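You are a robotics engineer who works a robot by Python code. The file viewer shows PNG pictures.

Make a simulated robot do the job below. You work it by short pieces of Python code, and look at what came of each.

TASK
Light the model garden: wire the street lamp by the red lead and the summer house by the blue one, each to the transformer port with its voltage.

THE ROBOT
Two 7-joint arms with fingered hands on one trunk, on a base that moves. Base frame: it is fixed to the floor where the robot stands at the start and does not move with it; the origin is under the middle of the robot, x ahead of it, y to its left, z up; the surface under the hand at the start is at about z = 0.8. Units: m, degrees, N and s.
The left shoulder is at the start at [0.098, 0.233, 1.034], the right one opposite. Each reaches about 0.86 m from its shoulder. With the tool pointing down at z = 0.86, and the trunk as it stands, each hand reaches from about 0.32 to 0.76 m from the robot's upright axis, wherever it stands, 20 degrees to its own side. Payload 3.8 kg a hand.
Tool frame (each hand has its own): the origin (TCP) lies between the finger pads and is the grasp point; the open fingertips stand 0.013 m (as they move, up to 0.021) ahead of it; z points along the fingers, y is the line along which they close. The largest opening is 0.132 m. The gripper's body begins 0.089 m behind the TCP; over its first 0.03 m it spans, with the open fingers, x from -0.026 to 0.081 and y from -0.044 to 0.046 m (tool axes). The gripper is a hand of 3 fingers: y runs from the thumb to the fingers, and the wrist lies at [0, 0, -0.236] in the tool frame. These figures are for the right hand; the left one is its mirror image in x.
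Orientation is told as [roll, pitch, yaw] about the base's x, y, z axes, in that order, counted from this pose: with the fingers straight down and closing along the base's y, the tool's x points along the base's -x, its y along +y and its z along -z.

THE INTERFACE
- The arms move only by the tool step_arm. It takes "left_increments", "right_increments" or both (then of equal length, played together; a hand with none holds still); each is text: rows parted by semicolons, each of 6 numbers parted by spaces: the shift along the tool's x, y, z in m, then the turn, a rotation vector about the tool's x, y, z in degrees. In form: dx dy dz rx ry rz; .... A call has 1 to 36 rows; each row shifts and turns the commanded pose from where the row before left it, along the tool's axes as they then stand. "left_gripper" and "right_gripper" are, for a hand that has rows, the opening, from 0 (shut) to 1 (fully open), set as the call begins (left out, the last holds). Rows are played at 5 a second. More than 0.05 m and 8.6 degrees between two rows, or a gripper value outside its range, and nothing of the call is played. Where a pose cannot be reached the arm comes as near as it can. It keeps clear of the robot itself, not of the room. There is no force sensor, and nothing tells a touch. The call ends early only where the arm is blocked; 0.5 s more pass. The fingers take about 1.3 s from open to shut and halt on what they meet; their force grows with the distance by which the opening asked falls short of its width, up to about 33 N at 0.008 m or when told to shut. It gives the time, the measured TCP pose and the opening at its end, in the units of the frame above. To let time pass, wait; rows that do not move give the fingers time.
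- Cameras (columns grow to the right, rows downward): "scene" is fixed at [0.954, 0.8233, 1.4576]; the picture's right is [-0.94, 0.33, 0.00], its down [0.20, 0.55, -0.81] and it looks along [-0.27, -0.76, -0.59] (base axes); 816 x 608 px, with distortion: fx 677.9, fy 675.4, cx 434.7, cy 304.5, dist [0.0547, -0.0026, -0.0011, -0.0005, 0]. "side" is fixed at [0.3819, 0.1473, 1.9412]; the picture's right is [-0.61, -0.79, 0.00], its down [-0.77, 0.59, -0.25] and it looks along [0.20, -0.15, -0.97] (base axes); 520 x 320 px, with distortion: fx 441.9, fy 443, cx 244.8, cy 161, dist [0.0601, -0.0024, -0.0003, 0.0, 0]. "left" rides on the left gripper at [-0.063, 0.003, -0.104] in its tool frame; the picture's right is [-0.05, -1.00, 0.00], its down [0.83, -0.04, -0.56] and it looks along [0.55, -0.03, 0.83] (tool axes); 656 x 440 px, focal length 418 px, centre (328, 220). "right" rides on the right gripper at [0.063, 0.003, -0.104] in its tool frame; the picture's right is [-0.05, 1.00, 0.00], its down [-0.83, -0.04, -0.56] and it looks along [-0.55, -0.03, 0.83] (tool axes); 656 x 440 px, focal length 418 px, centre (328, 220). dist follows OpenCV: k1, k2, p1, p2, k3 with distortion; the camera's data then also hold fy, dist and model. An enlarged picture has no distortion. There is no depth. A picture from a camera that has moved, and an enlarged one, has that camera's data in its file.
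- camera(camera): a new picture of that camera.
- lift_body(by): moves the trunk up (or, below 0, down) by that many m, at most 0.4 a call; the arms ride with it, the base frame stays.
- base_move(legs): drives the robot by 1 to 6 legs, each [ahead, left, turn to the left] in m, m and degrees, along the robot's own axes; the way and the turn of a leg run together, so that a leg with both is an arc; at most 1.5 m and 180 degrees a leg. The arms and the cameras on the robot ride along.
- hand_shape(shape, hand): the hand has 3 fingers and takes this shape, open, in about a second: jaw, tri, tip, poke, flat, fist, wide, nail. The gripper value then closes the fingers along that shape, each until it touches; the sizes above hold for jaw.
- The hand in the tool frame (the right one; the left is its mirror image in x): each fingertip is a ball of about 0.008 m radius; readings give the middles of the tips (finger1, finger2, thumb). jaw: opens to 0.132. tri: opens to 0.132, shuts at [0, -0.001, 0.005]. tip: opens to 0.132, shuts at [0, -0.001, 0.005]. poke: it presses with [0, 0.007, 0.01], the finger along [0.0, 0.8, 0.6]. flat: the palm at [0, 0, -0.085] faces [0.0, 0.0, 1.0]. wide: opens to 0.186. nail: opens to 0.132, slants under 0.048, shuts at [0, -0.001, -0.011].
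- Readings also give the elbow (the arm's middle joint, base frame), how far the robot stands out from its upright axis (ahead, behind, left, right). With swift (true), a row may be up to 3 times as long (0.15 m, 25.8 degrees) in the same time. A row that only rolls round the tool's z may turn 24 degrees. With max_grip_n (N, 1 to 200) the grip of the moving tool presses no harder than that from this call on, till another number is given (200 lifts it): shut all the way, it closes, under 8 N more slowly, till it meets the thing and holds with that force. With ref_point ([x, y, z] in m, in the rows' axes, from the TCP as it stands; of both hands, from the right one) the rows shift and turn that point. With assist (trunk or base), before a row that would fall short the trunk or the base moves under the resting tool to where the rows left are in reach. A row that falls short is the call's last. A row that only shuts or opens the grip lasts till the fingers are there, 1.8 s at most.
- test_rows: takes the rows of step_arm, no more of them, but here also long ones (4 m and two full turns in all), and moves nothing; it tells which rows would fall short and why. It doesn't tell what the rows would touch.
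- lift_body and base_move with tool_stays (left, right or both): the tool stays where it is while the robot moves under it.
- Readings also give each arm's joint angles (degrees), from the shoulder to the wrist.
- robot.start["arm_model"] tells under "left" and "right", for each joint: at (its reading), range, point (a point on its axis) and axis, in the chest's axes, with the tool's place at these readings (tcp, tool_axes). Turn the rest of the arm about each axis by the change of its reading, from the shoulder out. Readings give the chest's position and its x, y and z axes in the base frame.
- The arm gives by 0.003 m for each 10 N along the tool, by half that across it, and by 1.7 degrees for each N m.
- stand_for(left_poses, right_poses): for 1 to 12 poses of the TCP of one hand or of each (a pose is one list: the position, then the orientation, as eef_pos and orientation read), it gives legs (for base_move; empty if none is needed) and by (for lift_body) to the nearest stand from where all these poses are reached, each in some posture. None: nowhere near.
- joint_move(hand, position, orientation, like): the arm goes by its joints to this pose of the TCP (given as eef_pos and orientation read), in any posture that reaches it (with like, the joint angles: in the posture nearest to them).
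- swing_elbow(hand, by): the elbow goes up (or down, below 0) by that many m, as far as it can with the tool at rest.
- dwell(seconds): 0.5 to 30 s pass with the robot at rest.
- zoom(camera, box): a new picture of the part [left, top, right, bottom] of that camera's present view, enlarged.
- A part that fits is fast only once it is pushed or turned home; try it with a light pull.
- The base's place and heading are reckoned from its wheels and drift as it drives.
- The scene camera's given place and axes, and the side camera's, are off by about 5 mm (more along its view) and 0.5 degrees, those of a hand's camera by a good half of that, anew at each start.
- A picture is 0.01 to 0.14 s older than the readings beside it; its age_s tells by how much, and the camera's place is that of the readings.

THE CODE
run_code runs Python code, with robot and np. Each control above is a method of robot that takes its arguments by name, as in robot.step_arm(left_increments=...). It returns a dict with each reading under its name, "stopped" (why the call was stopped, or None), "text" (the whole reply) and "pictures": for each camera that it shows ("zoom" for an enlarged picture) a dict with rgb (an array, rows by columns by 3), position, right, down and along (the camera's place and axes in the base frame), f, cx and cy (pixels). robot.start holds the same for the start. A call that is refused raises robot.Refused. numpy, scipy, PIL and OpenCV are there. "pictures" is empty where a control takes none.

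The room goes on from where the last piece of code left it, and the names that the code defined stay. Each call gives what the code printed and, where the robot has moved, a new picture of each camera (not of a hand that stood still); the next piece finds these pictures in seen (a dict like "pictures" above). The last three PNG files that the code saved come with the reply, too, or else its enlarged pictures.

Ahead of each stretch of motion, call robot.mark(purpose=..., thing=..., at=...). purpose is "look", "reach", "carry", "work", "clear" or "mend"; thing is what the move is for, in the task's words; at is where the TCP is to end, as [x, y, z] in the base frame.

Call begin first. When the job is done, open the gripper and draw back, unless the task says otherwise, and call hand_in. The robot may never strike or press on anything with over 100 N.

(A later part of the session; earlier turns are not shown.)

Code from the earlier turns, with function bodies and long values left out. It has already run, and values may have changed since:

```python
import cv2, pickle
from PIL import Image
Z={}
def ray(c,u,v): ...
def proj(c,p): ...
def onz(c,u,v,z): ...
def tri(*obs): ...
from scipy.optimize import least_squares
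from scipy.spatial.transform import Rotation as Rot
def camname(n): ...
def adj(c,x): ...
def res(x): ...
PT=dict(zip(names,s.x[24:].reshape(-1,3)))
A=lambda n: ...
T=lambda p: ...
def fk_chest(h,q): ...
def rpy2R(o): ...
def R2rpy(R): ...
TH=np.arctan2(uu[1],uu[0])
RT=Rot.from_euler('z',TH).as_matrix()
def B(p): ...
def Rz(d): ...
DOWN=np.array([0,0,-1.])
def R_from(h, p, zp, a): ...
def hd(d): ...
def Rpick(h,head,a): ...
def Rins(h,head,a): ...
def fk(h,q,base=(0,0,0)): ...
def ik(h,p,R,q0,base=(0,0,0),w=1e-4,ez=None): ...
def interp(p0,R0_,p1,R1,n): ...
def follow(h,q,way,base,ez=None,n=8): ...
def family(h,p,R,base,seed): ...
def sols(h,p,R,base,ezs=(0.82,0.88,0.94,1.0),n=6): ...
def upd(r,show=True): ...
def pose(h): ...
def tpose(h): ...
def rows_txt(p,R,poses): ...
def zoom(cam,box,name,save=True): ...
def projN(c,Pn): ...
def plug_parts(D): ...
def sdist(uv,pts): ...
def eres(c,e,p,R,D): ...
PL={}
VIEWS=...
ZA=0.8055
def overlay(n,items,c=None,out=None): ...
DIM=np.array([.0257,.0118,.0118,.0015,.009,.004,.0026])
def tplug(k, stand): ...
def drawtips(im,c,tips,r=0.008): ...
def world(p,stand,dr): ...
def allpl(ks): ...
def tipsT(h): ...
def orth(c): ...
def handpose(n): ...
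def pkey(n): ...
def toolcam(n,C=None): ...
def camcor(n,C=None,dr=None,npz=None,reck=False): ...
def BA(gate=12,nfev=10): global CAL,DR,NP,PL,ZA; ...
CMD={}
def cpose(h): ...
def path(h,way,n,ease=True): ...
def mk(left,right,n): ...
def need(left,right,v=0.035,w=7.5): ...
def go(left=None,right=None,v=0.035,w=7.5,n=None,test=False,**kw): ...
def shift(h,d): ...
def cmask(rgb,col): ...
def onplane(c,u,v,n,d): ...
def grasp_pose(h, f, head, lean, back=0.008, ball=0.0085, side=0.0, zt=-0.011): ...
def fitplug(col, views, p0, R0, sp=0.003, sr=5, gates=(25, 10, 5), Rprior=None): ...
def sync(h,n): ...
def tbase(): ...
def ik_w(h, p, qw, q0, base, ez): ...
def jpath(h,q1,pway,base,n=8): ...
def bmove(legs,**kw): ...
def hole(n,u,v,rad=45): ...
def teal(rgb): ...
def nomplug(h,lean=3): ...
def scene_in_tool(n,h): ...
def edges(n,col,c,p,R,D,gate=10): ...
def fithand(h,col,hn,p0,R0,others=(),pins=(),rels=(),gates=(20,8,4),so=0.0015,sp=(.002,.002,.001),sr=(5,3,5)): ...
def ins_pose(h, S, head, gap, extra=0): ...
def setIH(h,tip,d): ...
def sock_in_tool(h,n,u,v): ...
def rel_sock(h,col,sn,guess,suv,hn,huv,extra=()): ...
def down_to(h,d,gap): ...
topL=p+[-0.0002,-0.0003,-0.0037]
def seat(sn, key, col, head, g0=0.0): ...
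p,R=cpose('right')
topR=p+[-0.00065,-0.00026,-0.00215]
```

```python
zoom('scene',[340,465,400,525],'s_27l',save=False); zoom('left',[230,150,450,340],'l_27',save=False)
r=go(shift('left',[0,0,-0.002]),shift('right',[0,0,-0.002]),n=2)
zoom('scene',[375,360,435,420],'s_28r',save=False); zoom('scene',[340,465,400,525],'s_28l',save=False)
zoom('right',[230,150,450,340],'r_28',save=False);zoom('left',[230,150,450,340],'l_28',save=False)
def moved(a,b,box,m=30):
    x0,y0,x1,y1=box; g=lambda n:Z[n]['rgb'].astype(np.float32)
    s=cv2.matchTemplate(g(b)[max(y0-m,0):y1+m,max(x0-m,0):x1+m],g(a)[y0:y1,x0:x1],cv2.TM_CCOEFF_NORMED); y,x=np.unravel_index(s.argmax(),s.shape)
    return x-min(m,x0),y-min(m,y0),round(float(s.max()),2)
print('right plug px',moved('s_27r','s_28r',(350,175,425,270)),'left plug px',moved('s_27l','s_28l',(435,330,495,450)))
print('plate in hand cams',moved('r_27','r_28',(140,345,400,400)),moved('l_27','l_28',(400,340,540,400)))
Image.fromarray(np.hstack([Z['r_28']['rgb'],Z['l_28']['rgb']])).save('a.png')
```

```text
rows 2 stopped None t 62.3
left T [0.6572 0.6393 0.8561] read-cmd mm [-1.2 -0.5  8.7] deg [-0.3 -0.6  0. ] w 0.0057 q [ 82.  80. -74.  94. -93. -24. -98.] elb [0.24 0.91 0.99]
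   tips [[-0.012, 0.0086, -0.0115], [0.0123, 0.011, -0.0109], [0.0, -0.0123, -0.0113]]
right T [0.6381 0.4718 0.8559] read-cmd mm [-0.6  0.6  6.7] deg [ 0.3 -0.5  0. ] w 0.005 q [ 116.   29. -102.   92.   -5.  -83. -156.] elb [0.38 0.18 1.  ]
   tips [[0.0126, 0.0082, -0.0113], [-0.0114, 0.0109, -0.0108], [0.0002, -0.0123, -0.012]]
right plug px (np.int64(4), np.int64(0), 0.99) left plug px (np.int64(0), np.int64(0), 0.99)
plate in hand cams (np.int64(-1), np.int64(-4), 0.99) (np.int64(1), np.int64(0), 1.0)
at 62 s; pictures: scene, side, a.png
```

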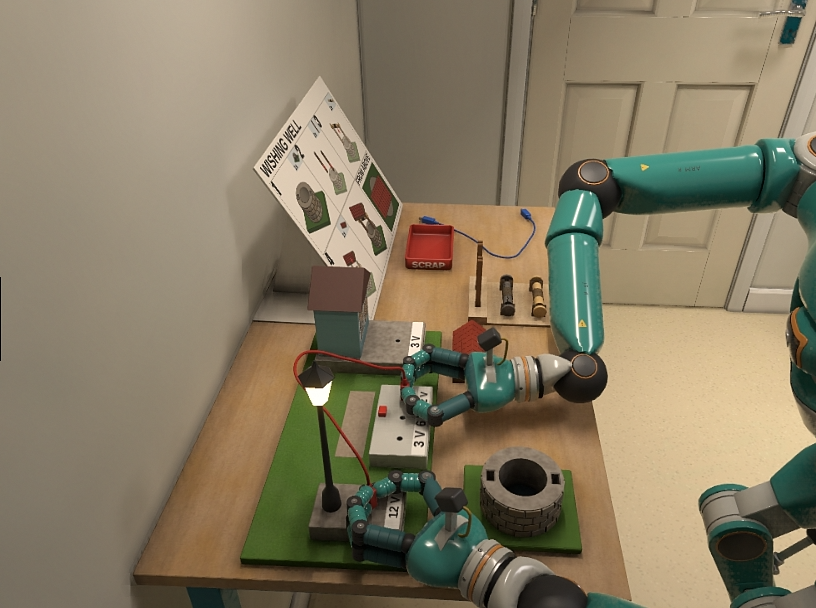

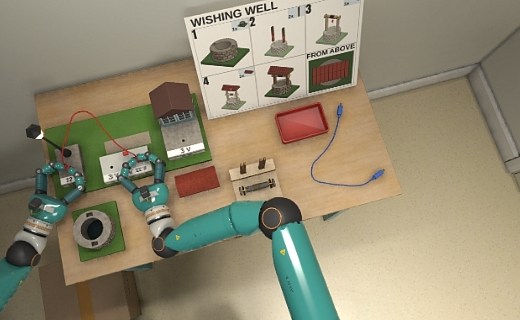

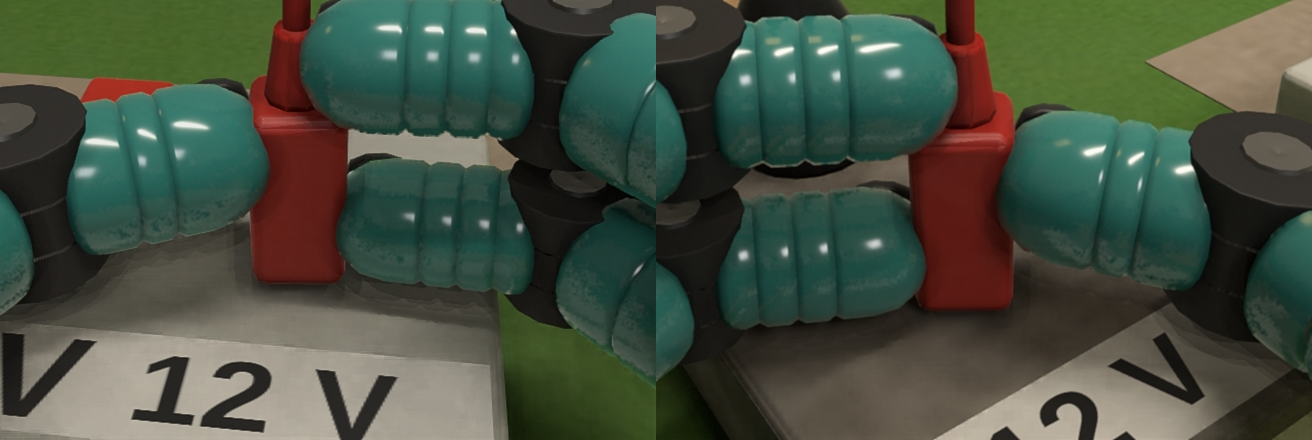

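```python
r=go(shift('left',[0,0,0.009]),shift('right',[0,0,0.0077]),v=0.003)
zoom('scene',[375,360,435,420],'s_29r',save=False); zoom('scene',[340,465,400,525],'s_29l',save=False)
zoom('right',[230,150,450,340],'r_29',save=False);zoom('left',[230,150,450,340],'l_29',save=False)
print('right plug px',moved('s_28r','s_29r',(355,175,425,270)),'left plug px',moved('s_28l','s_29l',(435,330,495,450)))
print('plate in hand cams',moved('r_28','r_29',(140,345,400,400)),moved('l_28','l_29',(400,340,540,400)))
Image.fromarray(np.hstack([Z['r_29']['rgb'],Z['l_29']['rgb']])).save('a.png')
```

```text
rows 4 stopped None t 63.3
left T [0.6571 0.639  0.8563] read-cmd mm [-1.3 -0.8 -0.1] deg [-0.1  0.  -0.1] w 0.0053 q [ 82.  80. -74.  95. -92. -23. -98.] elb [0.23 0.91 0.99]
   tips [[-0.012, 0.0086, -0.0115], [0.0123, 0.011, -0.0109], [0.0, -0.0123, -0.0113]]
right T [0.6382 0.4716 0.8559] read-cmd mm [-0.5  0.4 -1. ] deg [0.1 0.1 0.1] w 0.005 q [ 117.   29. -102.   93.   -5.  -83. -156.] elb [0.38 0.18 1.01]
   tips [[0.0126, 0.0082, -0.0113], [-0.0114, 0.0109, -0.0108], [0.0002, -0.0123, -0.012]]
right plug px (np.int64(-1), np.int64(0), 0.98) left plug px (np.int64(1), np.int64(0), 0.99)
plate in hand cams (np.int64(-1), np.int64(1), 1.0) (np.int64(-2), np.int64(-2), 0.99)
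at 63 s; pictures: scene, right, left, side, a.png
```

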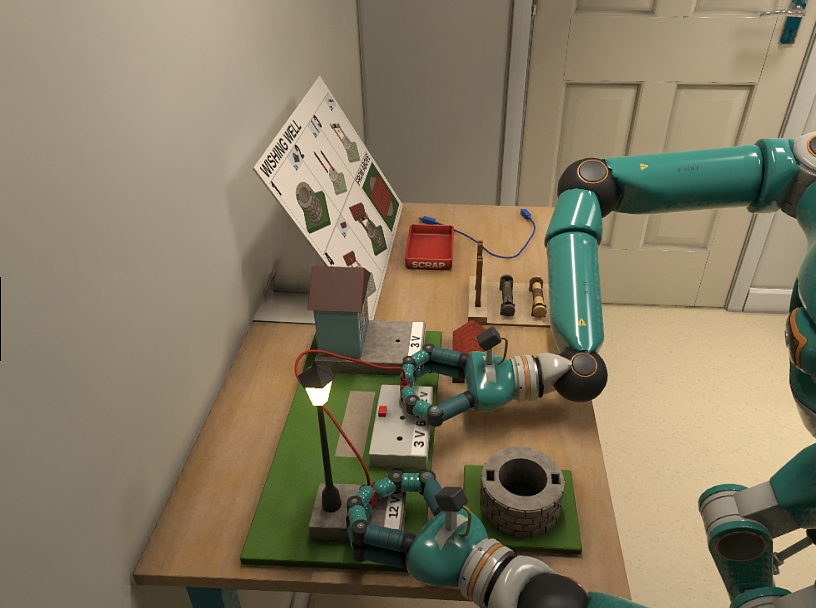

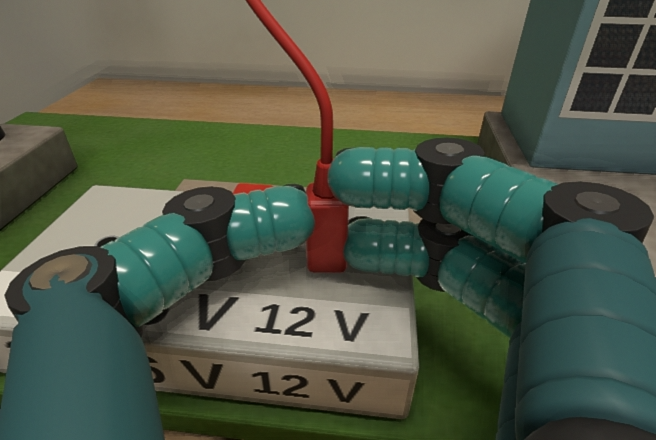

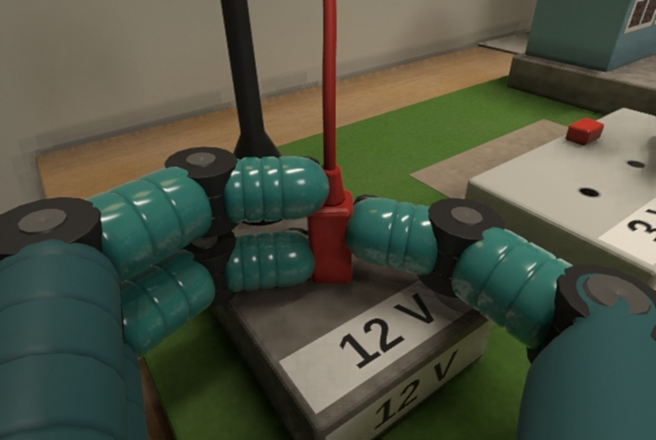

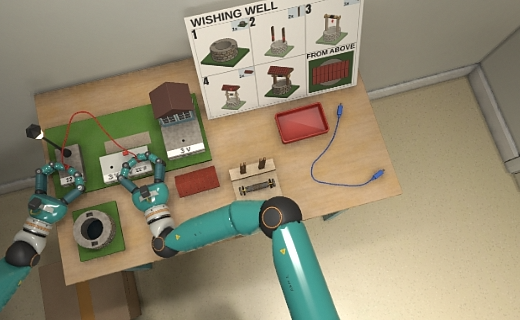

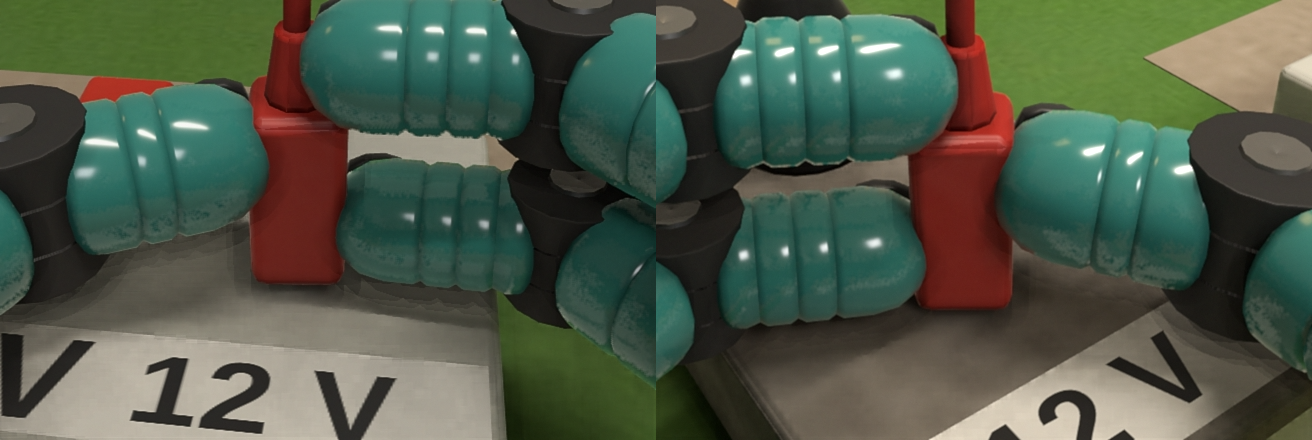

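```python
pL,RL=cpose('left'); pR,RR_=cpose('right')
robot.mark(purpose='clear',thing='red lead',at=list(B(pR-0.04*RR_[:,2]+[0,0,0.03])))
r=go([(pL,RL)],[(pR-[0,0,0.0003],RR_)],left_gripper=0.2,right_gripper=0.2,n=3)
zoom('right',[190,110,470,320],'r_30',save=False);zoom('left',[190,110,470,320],'l_30',save=False)
Image.fromarray(np.hstack([Z['r_30']['rgb'],Z['l_30']['rgb']])).save('a.png')
if min(r['left_width'],r['right_width'])>0.02:
    r=go([(pL-0.018*RL[:,2]+[0,0,0.008],RL),(pL-0.035*RL[:,2]+[0,0,0.06],RL)],[(pR-0.018*RR_[:,2]+[0,0,0.008],RR_),(pR-0.035*RR_[:,2]+[0,0,0.06],RR_)],v=0.015)
    zoom('scene',[280,330,480,550],'s_31')
```

```text
rows 3 stopped None t 64.9
left T [0.6592 0.6385 0.8568] read-cmd mm [ 0.8 -1.3  0.4] deg [-0.2 -0.2 -0. ] w 0.0255 q [ 82.  80. -73.  95. -92. -23. -98.] elb [0.23 0.91 0.99]
   tips [[-0.0122, 0.0223, -0.0112], [0.0116, 0.0205, -0.0113], [0.0001, -0.0213, -0.0116]]
right T [0.64   0.4687 0.8575] read-cmd mm [ 1.3 -2.6  0.9] deg [-0.  -0.1  0.2] w 0.0268 q [ 117.   29. -102.   93.   -5.  -83. -156.] elb [0.38 0.18 1.  ]
   tips [[0.0124, 0.0216, -0.0112], [-0.011, 0.0207, -0.0112], [-0.0004, -0.0227, -0.012]]
rows 6 stopped None t 66.6
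left T [0.6301 0.6602 0.9171] read-cmd mm [ 0.4  0.3 -0.4] deg [-0.1 -0.1 -0. ] w 0.0255 q [ 84.  91. -72. 105. -88. -21. -97.] elb [0.2  0.94 1.04]
   tips [[-0.0122, 0.0223, -0.0112], [0.0116, 0.0205, -0.0113], [0.0001, -0.0213, -0.0116]]
right T [0.6048 0.4668 0.9181] read-cmd mm [ 0.7 -0.2 -0.4] deg [ 0.1 -0.1  0.2] w 0.0268 q [ 124.   33. -102.  105.    2.  -90. -158.] elb [0.38 0.17 1.06]
   tips [[0.0124, 0.0216, -0.0112], [-0.011, 0.0207, -0.0112], [-0.0004, -0.0227, -0.012]]
at 67 s; pictures: scene, right, left, side, a.png, s_31.png
```

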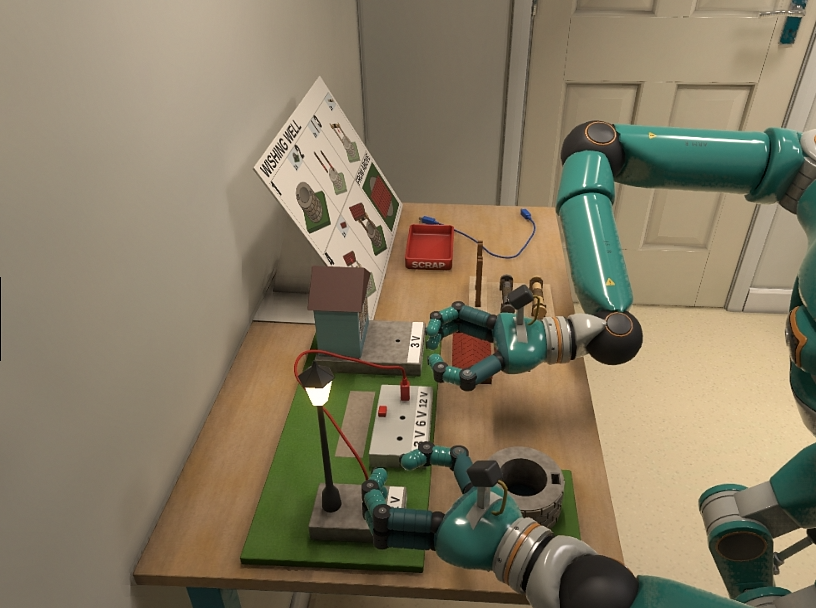

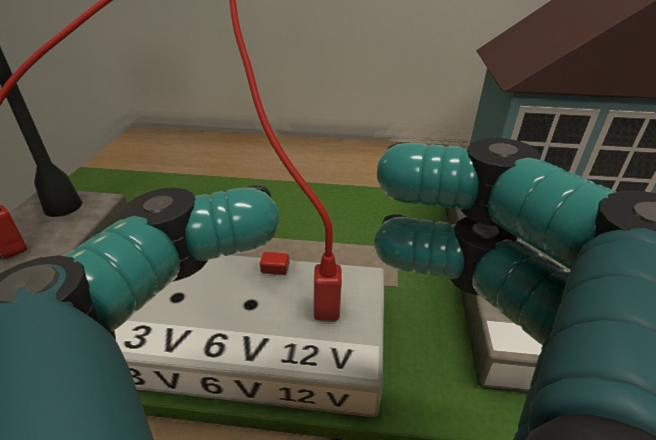

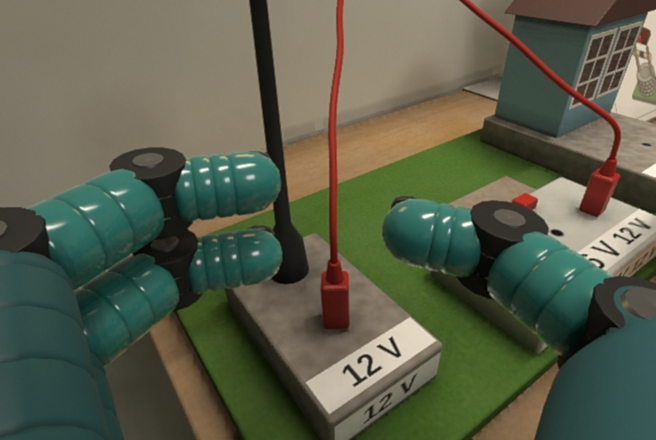

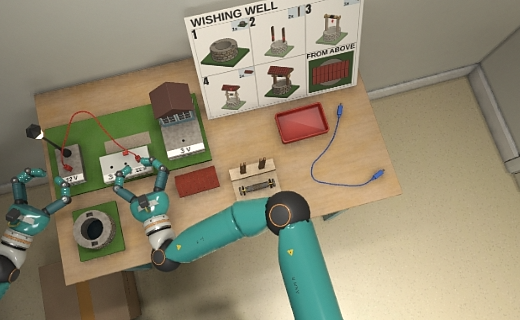

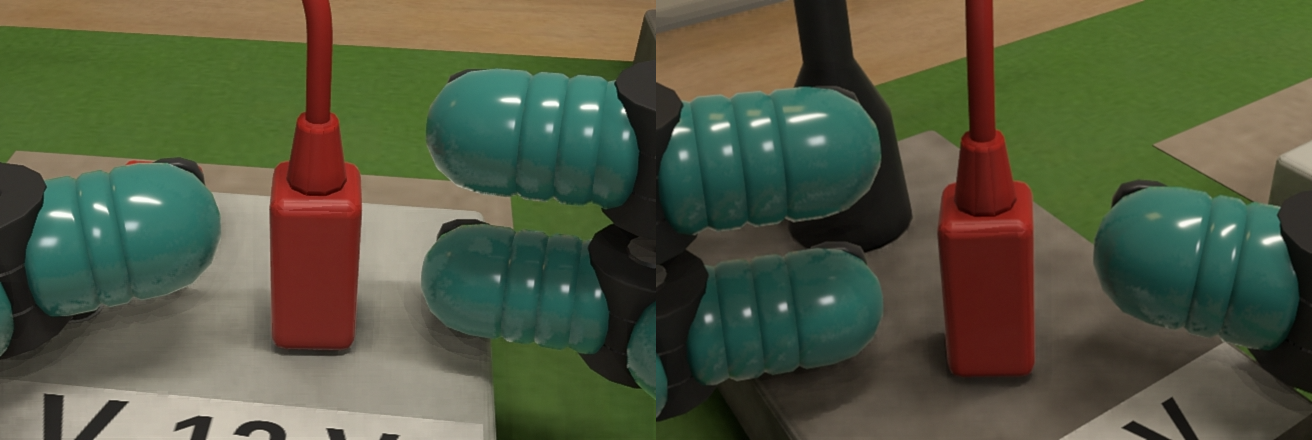

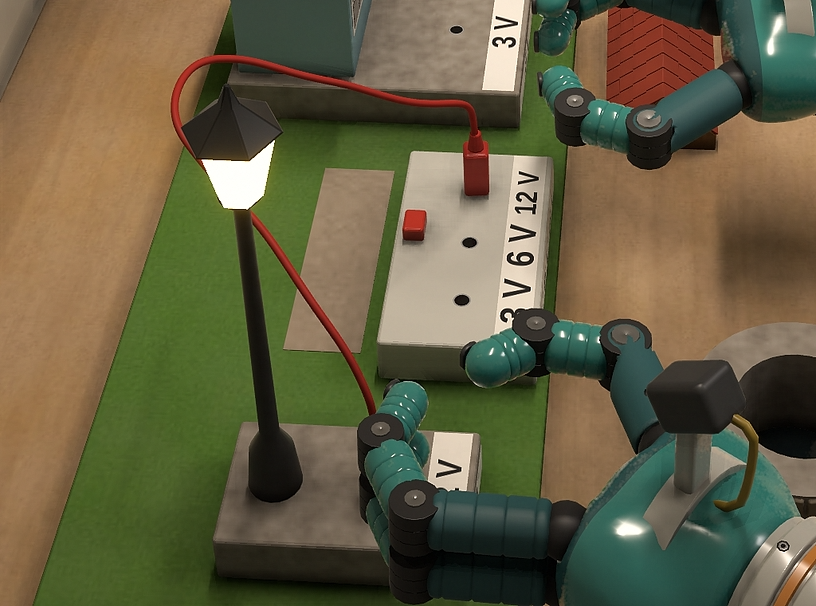

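```python
zoom('scene',[375,360,435,420],'s_32r',save=False); seat('s_32r','12V','R',7)
zoom('scene',[405,195,545,270],'s_32b'); zoom('side',[315,92,395,192],'d_32b')
zoom('scene',[410,200,460,240],'s_32b2',save=False); zoom('scene',[500,195,550,235],'s_32b1',save=False)
zoom('side',[322,92,362,125],'d_32b2',save=False); zoom('side',[358,160,398,193],'d_32b1',save=False)
zoom('side',[165,155,229,205],'d_32roof',save=False); zoom('side',[60,195,135,265],'d_32well',save=False)
Image.fromarray(np.hstack([Z['d_32roof']['rgb'],Z['d_32well']['rgb']])).save('a.png')
```

```text
12V gap mm 0.26 tilt [-0.1  0.1  0.2] 168
at 67 s; pictures: s_32b.png, d_32b.png, a.png
```

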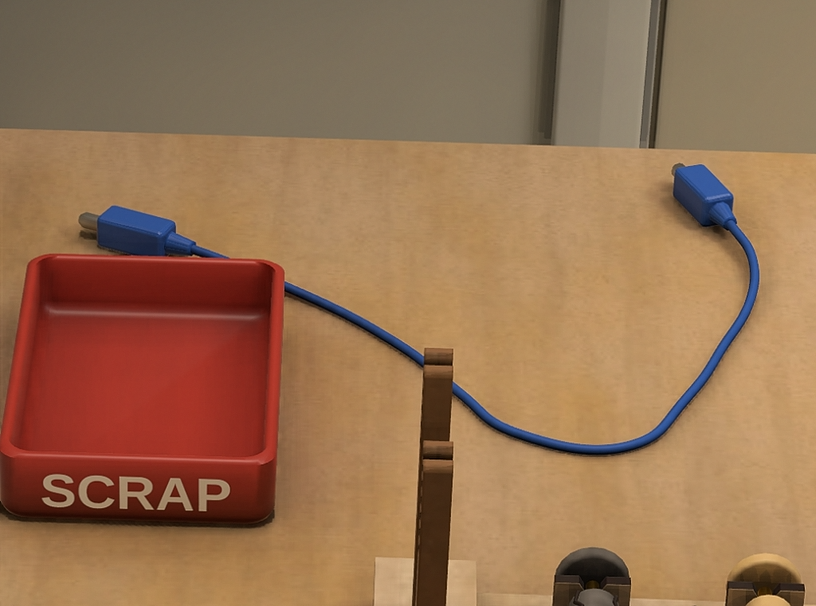

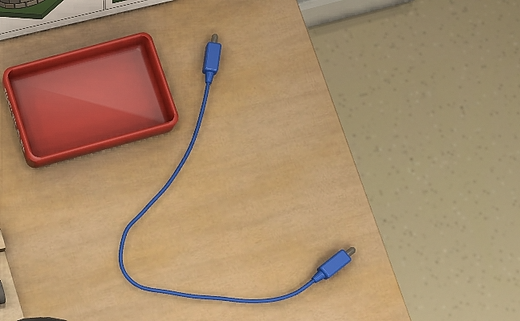

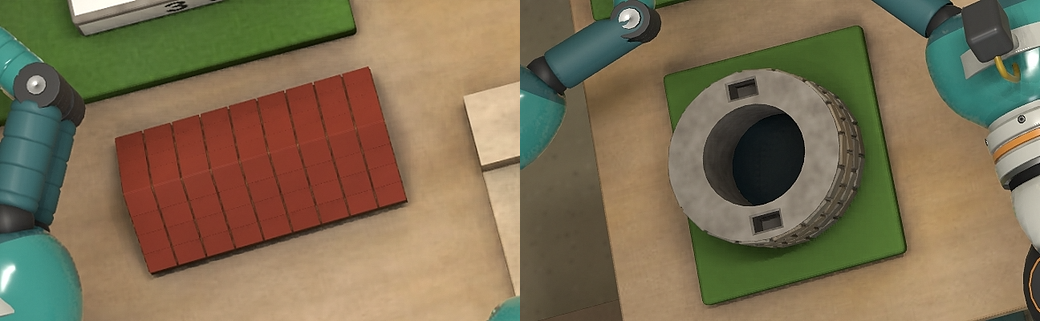

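```python
Image.fromarray(np.hstack([Z['s_32b2']['rgb'],Z['s_32b1']['rgb']])).save('a.png')
Image.fromarray(np.hstack([Z['d_32b2']['rgb'],Z['d_32b1']['rgb']])).save('b.png')
Image.open('ov_s_32r.png').save('c.png')
```

```text
at 67 s; pictures: a.png, b.png, c.png
```

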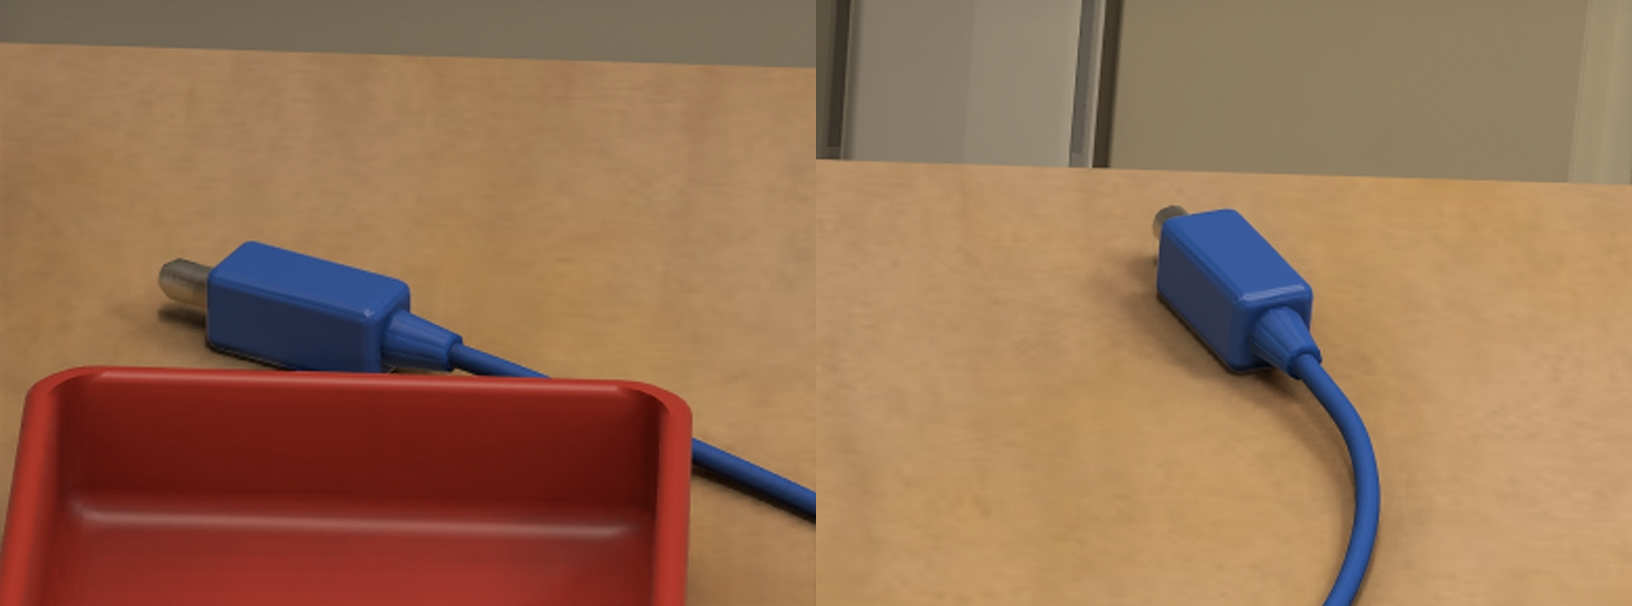

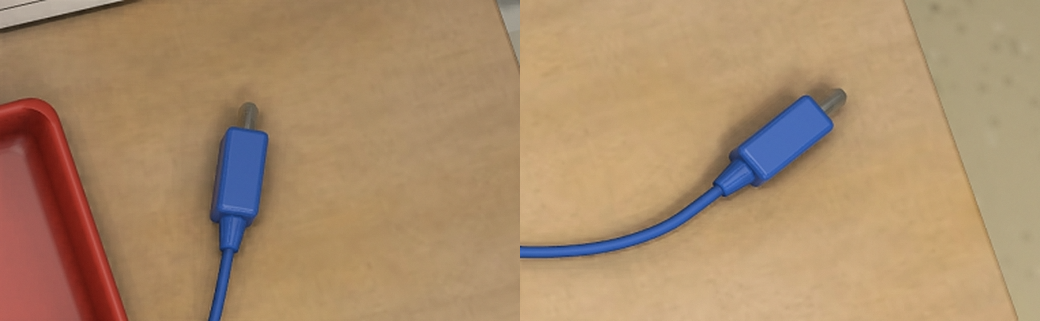

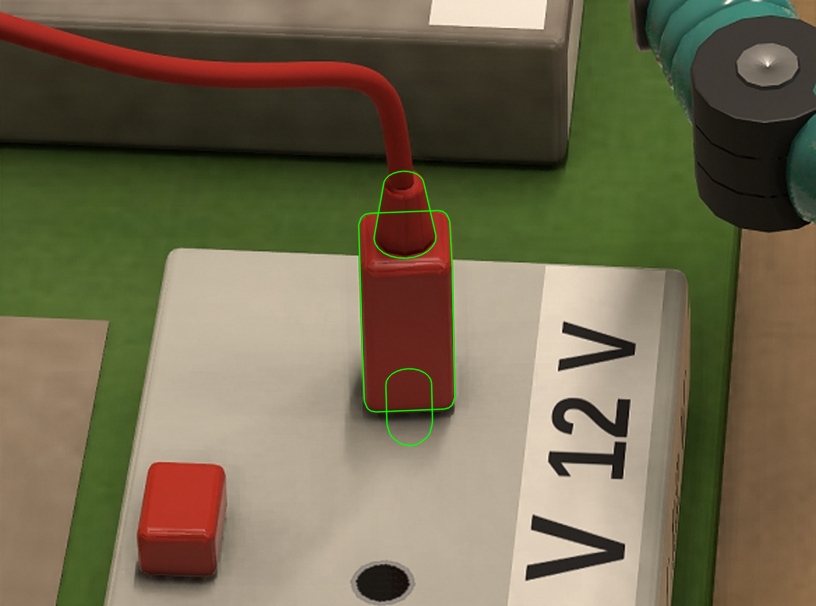

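```python
def lying(key,col,views,a,b_):
    c=camcor(views[0]); a=onz(c,*a,ZA); b_=onz(c,*b_,ZA); d=(a-b_)/np.linalg.norm(a-b_)
    q,Q=fitplug(col,[(n,camcor(n)) for n in views],a-0.0068*d,Rz(np.degrees(np.arctan2(d[1],d[0]))),sp=[.004,.004,.0003],sr=[.3,.3,8])
    PL[key]=np.array([q[0],q[1],np.arctan2(Q[1,0],Q[0,0])]); VIEWS[key]=list(views); print(key,RT.T@q,np.degrees(PL[key][2]-TH))
lying('B2m','B',['d_32b2','s_32b2'],(249,111),(229,251)); lying('B1m','B',['d_32b1','s_32b1'],(318,97),(198,190))
Tt=lambda p:(RT.T@p).round(4)
print('roof ridge L',Tt(tri((camcor('s_kit'),248,512),(camcor('d_32roof'),124,193))[0]),'R',Tt(tri((camcor('s_kit'),247,340),(camcor('d_32roof'),385,122))[0]))
print('roof eaves',Tt(tri((camcor('s_kit'),171,558),(camcor('d_32roof'),115,138))[0]),Tt(tri((camcor('s_kit'),323,561),(camcor('d_32roof'),152,273))[0]))
wc,rs=tri((camcor('s_21'),526,523),(camcor('d_32well'),234,155)); print('well top centre',Tt(wc),rs)
print('well radius',[np.linalg.norm(onz(camcor('d_32well'),u,v,wc[2])-wc).round(4) for u,v in[(148,160),(235,68),(319,150),(232,243)]])
print('tray rim',[Tt(onz(camcor('d_32b'),u,v,.822)) for u,v in[(152,38),(177,118)]], Tt(tri((camcor('s_32b'),283,266),(camcor('d_32b'),177,121))[0]))
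print('red arch top',Tt(tri((camcor('s_31'),175,100),(camcor('side'),72,111))[0]))
```

```text
fit cost 45.0 sd mm [0.06 0.08 0.07] deg [0.3 0.2 0.2]
B2m [ 0.6466 -0.0871  0.8055] -26.27733757662546
fit cost 42.6 sd mm [0.05 0.1  0.08] deg [0.2 0.2 0.2]
B1m [ 0.4431 -0.1345  0.8051] -67.96692244601292
roof ridge L [0.5424 0.3959 0.8338] R [0.5437 0.2882 0.8338]
roof eaves [0.5709 0.3968 0.8103] [0.513  0.3947 0.8099]
well top centre [0.4848 0.6131 0.8584] [0.0001, 0.0001]
well radius [np.float64(0.0454), np.float64(0.0462), np.float64(0.0449), np.float64(0.046)]
tray rim [array([ 0.6604, -0.0331,  0.822 ]), array([ 0.5876, -0.0318,  0.822 ])] [ 0.5841 -0.0307  0.8225]
red arch top [0.7399 0.5732 0.9743]
at 67 s; pictures: none, as the robot has not moved
```

```python
def show(h,p,R,seed,base,ezs=(1.0,1.05,1.1),tag=''):
    for ez in ezs:
        q,e,er,pts=ik(h,np.array(p,float),R,np.array(seed,float),base,ez=ez); print(tag,h,ez,q.round(0),'err',round(e*1000+er,1),'elb',pts[3].round(2),'wr',pts[5].round(2))
for base in[(-0.046,0.39,0),(-0.12,0.39,0),(-0.08,0.38,-12)]:
    print(base)
    show('right',[.658,.346,.857],Rins('right',-38,7),[120,20,-110,80,20,-105,-150],base,tag='house')
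    show('left',[.638,.545,.857],Rins('left',13,7),[110,50,-95,100,0,-90,-155],base,tag='3V')
base=(0.045,-0.06,0)
show('right',[.436,-.116,.798],Rpick('right',-66,5),[110,50,-70,115,-85,95,-120],base,(1.03,1.08),'B1')
show('left',[.629,-.078,.798],Rpick('left',-30,5),[124,20,-80,60,-85,86,128],base,(1.03,1.08),'B2')
```

```text
(-0.046, 0.39, 0)
house right 1.0 [ 119.   16. -100.   64.   24. -106. -153.] err 0.0 elb [0.36 0.24 1.  ] wr [0.47 0.49 0.89]
house right 1.05 [ 130.   12. -119.   64.   45.  -99. -142.] err 0.0 elb [0.36 0.27 1.05] wr [0.47 0.49 0.89]
house right 1.1 [ 141.    2. -143.   64.   70.  -85. -133.] err 0.0 elb [0.33 0.32 1.08] wr [0.47 0.49 0.89]
3V left 1.0 [ 108.   54.  -94.  110.   -2.  -92. -158.] err 0.0 elb [0.34 0.76 1.  ] wr [0.41 0.49 0.89]
3V left 1.05 [ 120.   52. -109.  109.    5.  -92. -147.] err 0.0 elb [0.36 0.74 1.05] wr [0.41 0.49 0.89]
3V left 1.1 [ 131.   46. -125.  109.   13.  -90. -134.] err 0.0 elb [0.36 0.7  1.1 ] wr [0.41 0.49 0.89]
(-0.12, 0.39, 0)
house right 1.0 [ 123.    2. -124.   30.   47.  -81. -156.] err 0.0 elb [0.26 0.31 0.99] wr [0.47 0.49 0.89]
house right 1.05 [ 127.   -3. -147.   30.   70.  -76. -152.] err 0.2 elb [0.25 0.32 1.  ] wr [0.47 0.49 0.89]
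house right 1.1 [ 127.   -3. -147.   30.   70.  -76. -152.] err 0.3 elb [0.25 0.32 1.  ] wr [0.47 0.49 0.89]
3V left 1.0 [ 109.   49.  -93.   92.   -0.  -79. -159.] err 0.0 elb [0.28 0.74 1.  ] wr [0.41 0.49 0.89]
3V left 1.05 [ 121.   47. -110.   92.    7.  -79. -147.] err 0.0 elb [0.29 0.71 1.05] wr [0.41 0.49 0.89]
3V left 1.1 [ 132.   41. -129.   92.   16.  -76. -133.] err 0.0 elb [0.29 0.67 1.1 ] wr [0.41 0.49 0.89]
(-0.08, 0.38, -12)
house right 1.0 [ 118.  -17.  -96.   11.   18.  -76. -167.] err 8.4 elb [0.23 0.31 0.96] wr [0.46 0.48 0.89]
house right 1.05 [ 118.  -17.  -99.   11.   20.  -76. -166.] err 8.4 elb [0.23 0.31 0.96] wr [0.46 0.48 0.89]
house right 1.1 [ 119.  -17. -102.   11.   24.  -75. -166.] err 8.4 elb [0.23 0.31 0.96] wr [0.46 0.48 0.89]
3V left 1.0 [  98.   71.  -87.  115.   -4.  -91. -158.] err 0.0 elb [0.34 0.76 1.  ] wr [0.41 0.49 0.89]
3V left 1.05 [ 114.   70. -107.  115.    1.  -92. -147.] err 0.0 elb [0.35 0.74 1.05] wr [0.41 0.49 0.89]
3V left 1.1 [ 129.   64. -128.  114.    8.  -91. -134.] err 0.0 elb [0.36 0.7  1.1 ] wr [0.41 0.49 0.89]
B1 right 1.03 [ 113.   49.  -72.  123.  -90.   95. -104.] err 0.0 elb [ 0.45 -0.4   1.03] wr [ 0.43 -0.1   1.03]
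B1 right 1.08 [ 123.   51.  -83.  124.  -86.   86. -104.] err 0.0 elb [ 0.45 -0.39  1.08] wr [ 0.43 -0.1   1.03]
B2 left 1.03 [118.  34. -74.  76. -93.  87. 127.] err 0.0 elb [0.47 0.19 1.03] wr [ 0.61 -0.07  1.03]
B2 left 1.08 [127.  36. -91.  76. -80.  76. 126.] err 0.0 elb [0.46 0.19 1.08] wr [ 0.61 -0.07  1.03]
at 67 s; pictures: none, as the robot has not moved
```

```python
b=tbase(); b3=(0.045,-0.06,0); off=np.array([b[0]-b3[0],b[1]-b3[1],0])
fB1=RT.T@np.r_[PL['B1m'][:2],ZA]; hB1=np.degrees(PL['B1m'][2]-TH); fB2=RT.T@np.r_[PL['B2m'][:2],ZA]; hB2=np.degrees(PL['B2m'][2]-TH)
LEAN=4.5
gR,RgR=grasp_pose('right',fB1,hB1+3.5,LEAN); gL,RgL=grasp_pose('left',fB2,hB2-4.5,LEAN)
preR=gR+[0,0,0.04]; preL=gL+[0,0,0.045]
qr1=ik('right',preR,RgR,np.array([113,49,-72,123,-90,95,-104.]),b3,ez=1.06)[0]; ql1=ik('left',preL,RgL,np.array([118,34,-74,76,-93,87,127.]),b3,ez=1.07)[0]
print(qr1.round(0),ql1.round(0))
WR=jpath('right',qr1,[np.array([0.58,0.44,0.98]),np.array([0.52,0.39,1.0]),np.array([0.46,0.35,0.995]),np.array([0.39,0.335,0.94]),preR+off],b,10)
WL=jpath('left',ql1,[np.array([0.59,0.66,0.98]),np.array([0.55,0.64,1.0]),np.array([0.52,0.59,0.995]),np.array([0.53,0.48,0.945]),preL+off],b,10)
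print([round(np.linalg.norm(a[0]-c[0]),3) for a,c in zip(WR,WL)])
r=go(WL[:6],WR[:6],test=True,v=0.04,w=8.4)
r=robot.test_rows(left_increments=rows_txt(*CMD['left'],[(RT@p,RT@R) for p,R in WL]),right_increments=rows_txt(*CMD['right'],[(RT@p,RT@R) for p,R in WR])); print(r['text'])
```

```text
[ 118.   51.  -70.  124.  -84.   96. -106.] [125.  36. -78.  74. -86.  87. 125.]
right [ 120.   48.  -93.  115.   -6.  -71. -152.] z [ 0.92  0.38 -0.03] pin [-0.09  0.14 -0.99] wrist [0.38 0.37 0.96] elb [0.36 0.08 1.05]
right [ 116.   59.  -89.  119.  -15.  -52. -147.] z [0.81 0.58 0.02] pin [-0.12  0.19 -0.97] wrist [0.39 0.3  0.98] elb [0.34 0.02 1.05]
right [ 112.   70.  -85.  123.  -24.  -34. -142.] z [0.68 0.73 0.03] pin [-0.14  0.16 -0.98] wrist [0.39 0.24 0.99] elb [ 0.3  -0.03  1.05]
right [ 107.   79.  -77.  125.  -32.  -15. -137.] z [ 0.54  0.84 -0.02] pin [-0.14  0.07 -0.99] wrist [0.39 0.19 1.01] elb [ 0.26 -0.07  1.05]
right [ 101.   86.  -67.  124.  -41.    3. -132.] z [ 0.41  0.9  -0.13] pin [-0.12 -0.09 -0.99] wrist [0.39 0.15 1.03] elb [ 0.23 -0.1   1.06]
right [  96.   88.  -55.  124.  -50.   22. -127.] z [ 0.29  0.91 -0.3 ] pin [-0.06 -0.29 -0.95] wrist [0.39 0.14 1.07] elb [ 0.22 -0.11  1.06]
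right [  95.   88.  -48.  125.  -58.   41. -121.] z [ 0.18  0.84 -0.52] pin [ 0.02 -0.53 -0.85] wrist [0.38 0.14 1.1 ] elb [ 0.22 -0.11  1.06]
right [ 101.   82.  -49.  126.  -67.   59. -116.] z [ 0.08  0.66 -0.74] pin [ 0.12 -0.75 -0.65] wrist [0.37 0.18 1.12] elb [ 0.25 -0.09  1.06]
right [ 110.   70.  -56.  127.  -75.   78. -111.] z [ 0.01  0.37 -0.93] pin [ 0.25 -0.9  -0.36] wrist [0.36 0.25 1.12] elb [ 0.3  -0.04  1.06]
right [ 118.   51.  -70.  123.  -84.   96. -106.] z [ 0.03 -0.07 -1.  ] pin [ 0.43 -0.9   0.08] wrist [0.34 0.36 1.07] elb [0.36 0.06 1.06]
left [ 71.  95. -49. 110. -88. -10. -75.] z [ 0.81 -0.58 -0.06] pin [-0.21 -0.19 -0.96] wrist [0.42 0.8  0.97] elb [0.17 0.94 1.04]
left [ 57.  97. -29. 113. -88.   1. -53.] z [ 0.8  -0.59 -0.12] pin [-0.43 -0.42 -0.8 ] wrist [0.4  0.8  1.01] elb [0.14 0.95 1.04]
left [ 48.  98. -13. 116. -88.  12. -31.] z [ 0.78 -0.59 -0.21] pin [-0.59 -0.59 -0.55] wrist [0.39 0.79 1.04] elb [0.13 0.95 1.04]
left [ 48.  98.  -7. 119. -87.  22.  -8.] z [ 0.74 -0.59 -0.31] pin [-0.66 -0.71 -0.24] wrist [0.37 0.78 1.07] elb [0.13 0.95 1.05]
left [ 56.  97. -10. 121. -87.  33.  14.] z [ 0.69 -0.59 -0.42] pin [-0.62 -0.78  0.07] wrist [0.37 0.76 1.1 ] elb [0.14 0.95 1.05]
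left [ 76.  94. -25. 122. -87.  44.  36.] z [ 0.62 -0.58 -0.53] pin [-0.47 -0.81  0.34] wrist [0.37 0.73 1.12] elb [0.17 0.94 1.05]
left [ 98.  85. -45. 117. -87.  55.  58.] z [ 0.5  -0.57 -0.66] pin [-0.21 -0.81  0.55] wrist [0.41 0.67 1.13] elb [0.23 0.91 1.06]
left [110.  71. -57. 108. -86.  66.  80.] z [ 0.34 -0.5  -0.79] pin [ 0.15 -0.8   0.57] wrist [0.45 0.6  1.13] elb [0.3  0.85 1.06]
left [118.  56. -65.  95. -86.  77. 103.] z [ 0.19 -0.34 -0.92] pin [ 0.54 -0.74  0.39] wrist [0.49 0.51 1.12] elb [0.35 0.77 1.07]
left [124.  36. -77.  74. -86.  87. 125.] z [ 0.07 -0.04 -1.  ] pin [ 0.86 -0.51  0.08] wrist [0.52 0.4  1.08] elb [0.37 0.65 1.07]
[np.float64(0.205), np.float64(0.22), np.float64(0.238), np.float64(0.252), np.float64(0.256), np.float64(0.247), np.float64(0.223), np.float64(0.202), np.float64(0.195), np.float64(0.199)]
18 every row is in reach
left fingertips at the last pose, as now bent (base frame): [[0.701, 0.362, 0.98], [0.684, 0.349, 0.989], [0.717, 0.344, 1.018]]
right fingertips at the last pose, as now bent (base frame): [[0.572, 0.125, 1.01], [0.568, 0.119, 0.987], [0.535, 0.149, 0.997]]
every row is in reach
left fingertips at the last pose, as now bent (base frame): [[0.622, 0.143, 0.854], [0.637, 0.124, 0.856], [0.665, 0.159, 0.856]]
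right fingertips at the last pose, as now bent (base frame): [[0.473, 0.199, 0.848], [0.474, 0.175, 0.85], [0.43, 0.185, 0.85]]
at 67 s; pictures: scene, side
```

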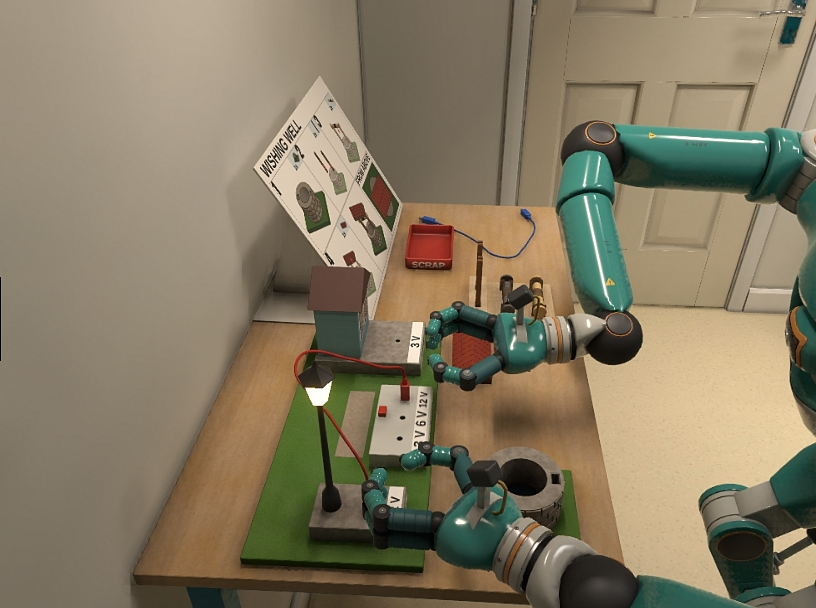

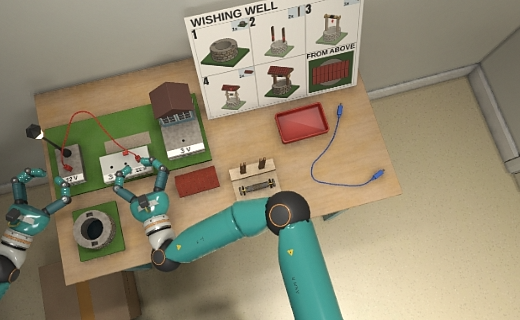

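```python
robot.mark(purpose='reach',thing='blue lead',at=list(B(preR)))
r=go(WL[:6],WR[:6],v=0.04,w=8.4,left_gripper=0.135,right_gripper=0.15)
if r['stopped'] is None:
    r=bmove([[b3[0]-b[0],b3[1]-b[1],0]])
```

```text
rows 18 stopped None t 70.7
left T [0.5194 0.5885 0.9975] read-cmd mm [-0.6 -1.5  2.5] deg [-0.1 -0.1  0.1] w 0.0172 q [114. 102. -71. 124. -84.  32.  37.] elb [0.16 0.94 1.11]
   tips [[-0.0118, 0.017, -0.0108], [0.0118, 0.0169, -0.0105], [-0.0003, -0.018, -0.0123]]
right T [0.4591 0.3496 0.9957] read-cmd mm [-0.9 -0.4  0.7] deg [ 0.4  0.1 -0.1] w 0.0187 q [  88.   87.  -48.  124.  -53.   24. -124.] elb [ 0.21 -0.11  1.05]
   tips [[0.0124, 0.0184, -0.0104], [-0.0113, 0.0176, -0.011], [-0.0007, -0.0191, -0.0123]]
right [ 0.5501 -0.1239  0.994 ] read-cmd [-3.3 -9.2 -1. ] [-0.2  0.2 -0.1] 0.0187
left [0.6099 0.1164 0.9975] read-cmd [-3.2 -9.   2.5] [-0.4 -0.3  0.1] 0.0172
stopped None base [ 0.048 -0.062  0.091] t 75.7
at 76 s; pictures: scene, right, left, side
```

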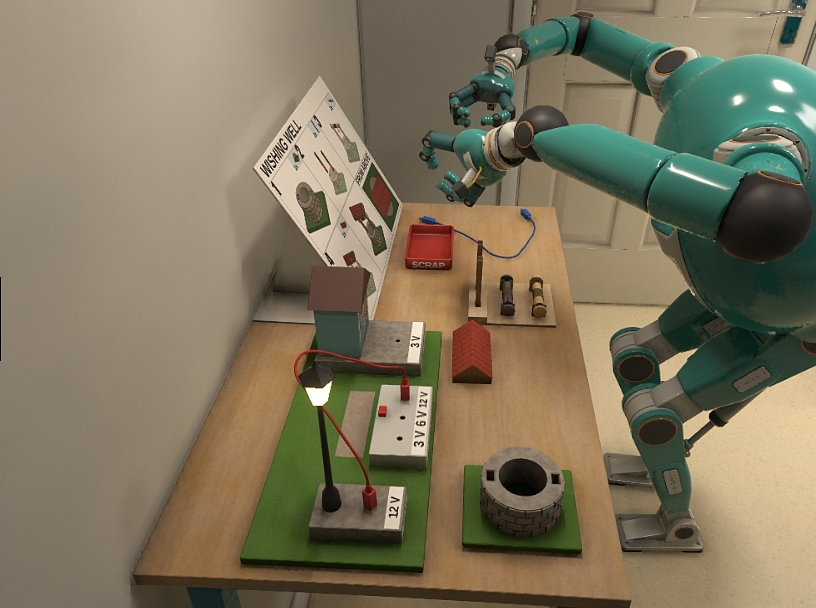

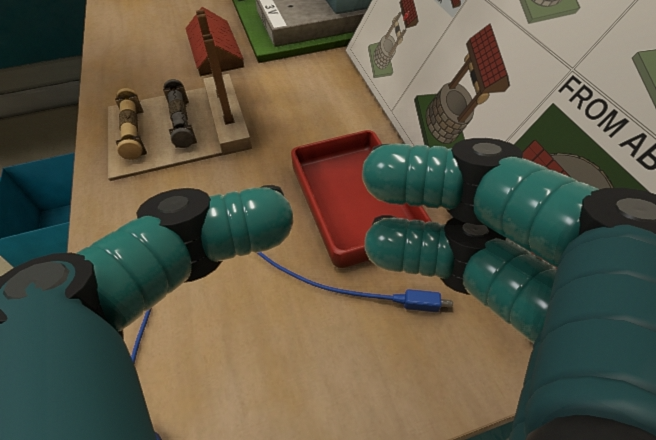

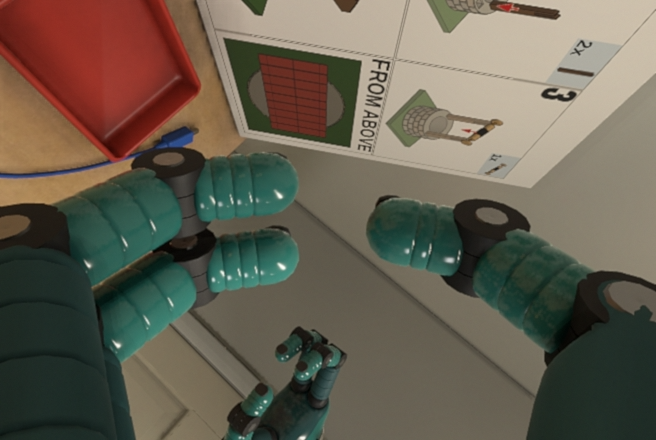

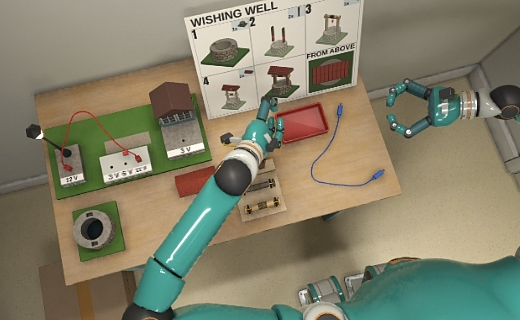

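```python
zoom('scene',[340,465,400,525],'s_33l',save=False); seat('s_33l','lamp','R',-35)
zoom('right',[375,265,475,335],'r_33',save=False); zoom('left',[130,100,230,170],'l_33',save=False)
sync('right','r_33'); sync('left','l_33')
q,Q=fitplug('B',[('r_33',camcor('r_33',reck=True))],*allpl(['B2m'])[0],sp=[.01,.01,.0005],sr=[.3,.3,2],gates=(60,30,10,5))
dd=RT.T@(q-allpl(['B2m'])[0][0]); print('B2 reckoned - world',dd); dd[2]=0
overlay('r_33',[(q,Q)],camcor('r_33',reck=True))
b=tbase()
preR2=preR+dd; preL2=preL+dd
qr1=ik('right',preR2,RgR,qr1,b,ez=1.06)[0]; ql1=ik('left',preL2,RgL,ql1,b,ez=1.07)[0]
WR=jpath('right',qr1,[np.array([0.48,-0.125,0.94]),preR2],b,4); WL=jpath('left',ql1,[np.array([0.62,0.0,0.945]),preL2],b,4)
WR[-1]=(preR2,RgR); WL[-1]=(preL2,RgL)
r=go(WL,WR,test=True,v=0.03,w=7.5)
```

```text
lamp gap mm -0.06 tilt [ 2.1 -0.6 -0.9] 286
fit cost 12.8 sd mm [0.24 0.13 0.44] deg [0.3 0.3 0.3]
B2 reckoned - world [-0.0023 -0.002  -0.0009]
right [  91.   87.  -43.  126.  -61.   42. -119.] z [ 0.18  0.84 -0.52] pin [ 0.02 -0.53 -0.85] wrist [ 0.47 -0.32  1.09] elb [ 0.31 -0.57  1.05]
right [  99.   81.  -46.  127.  -69.   60. -114.] z [ 0.08  0.66 -0.74] pin [ 0.12 -0.75 -0.65] wrist [ 0.46 -0.28  1.12] elb [ 0.35 -0.55  1.05]
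right [ 109.   69.  -55.  128.  -76.   78. -110.] z [ 0.02  0.38 -0.93] pin [ 0.26 -0.9  -0.36] wrist [ 0.45 -0.21  1.11] elb [ 0.4  -0.5   1.06]
right [ 118.   51.  -70.  125.  -84.   96. -105.] z [ 0.03 -0.07 -1.  ] pin [ 0.43 -0.9   0.08] wrist [ 0.42 -0.1   1.07] elb [ 0.45 -0.4   1.06]
left [116.  87. -68. 118. -85.  46.  59.] z [ 0.49 -0.58 -0.65] pin [-0.24 -0.81  0.54] wrist [0.5  0.19 1.13] elb [0.33 0.43 1.1 ]
left [118.  72. -68. 109. -85.  60.  81.] z [ 0.35 -0.5  -0.79] pin [ 0.12 -0.81  0.57] wrist [0.54 0.12 1.13] elb [0.39 0.38 1.09]
left [121.  56. -70.  96. -85.  73. 103.] z [ 0.21 -0.34 -0.92] pin [ 0.52 -0.75  0.4 ] wrist [0.57 0.04 1.12] elb [0.44 0.3  1.08]
left [125.  36. -78.  75. -86.  87. 126.] z [ 0.07 -0.04 -1.  ] pin [ 0.86 -0.51  0.08] wrist [ 0.61 -0.07  1.08] elb [0.47 0.19 1.07]
16 every row is in reach
left fingertips at the last pose, as now bent (base frame): [[0.526, -0.317, 0.853], [0.54, -0.336, 0.855], [0.561, -0.306, 0.855]]
right fingertips at the last pose, as now bent (base frame): [[0.37, -0.264, 0.848], [0.371, -0.288, 0.85], [0.333, -0.278, 0.85]]
at 76 s; pictures: scene, side, ov_s_33l.png, ov_r_33.png
```

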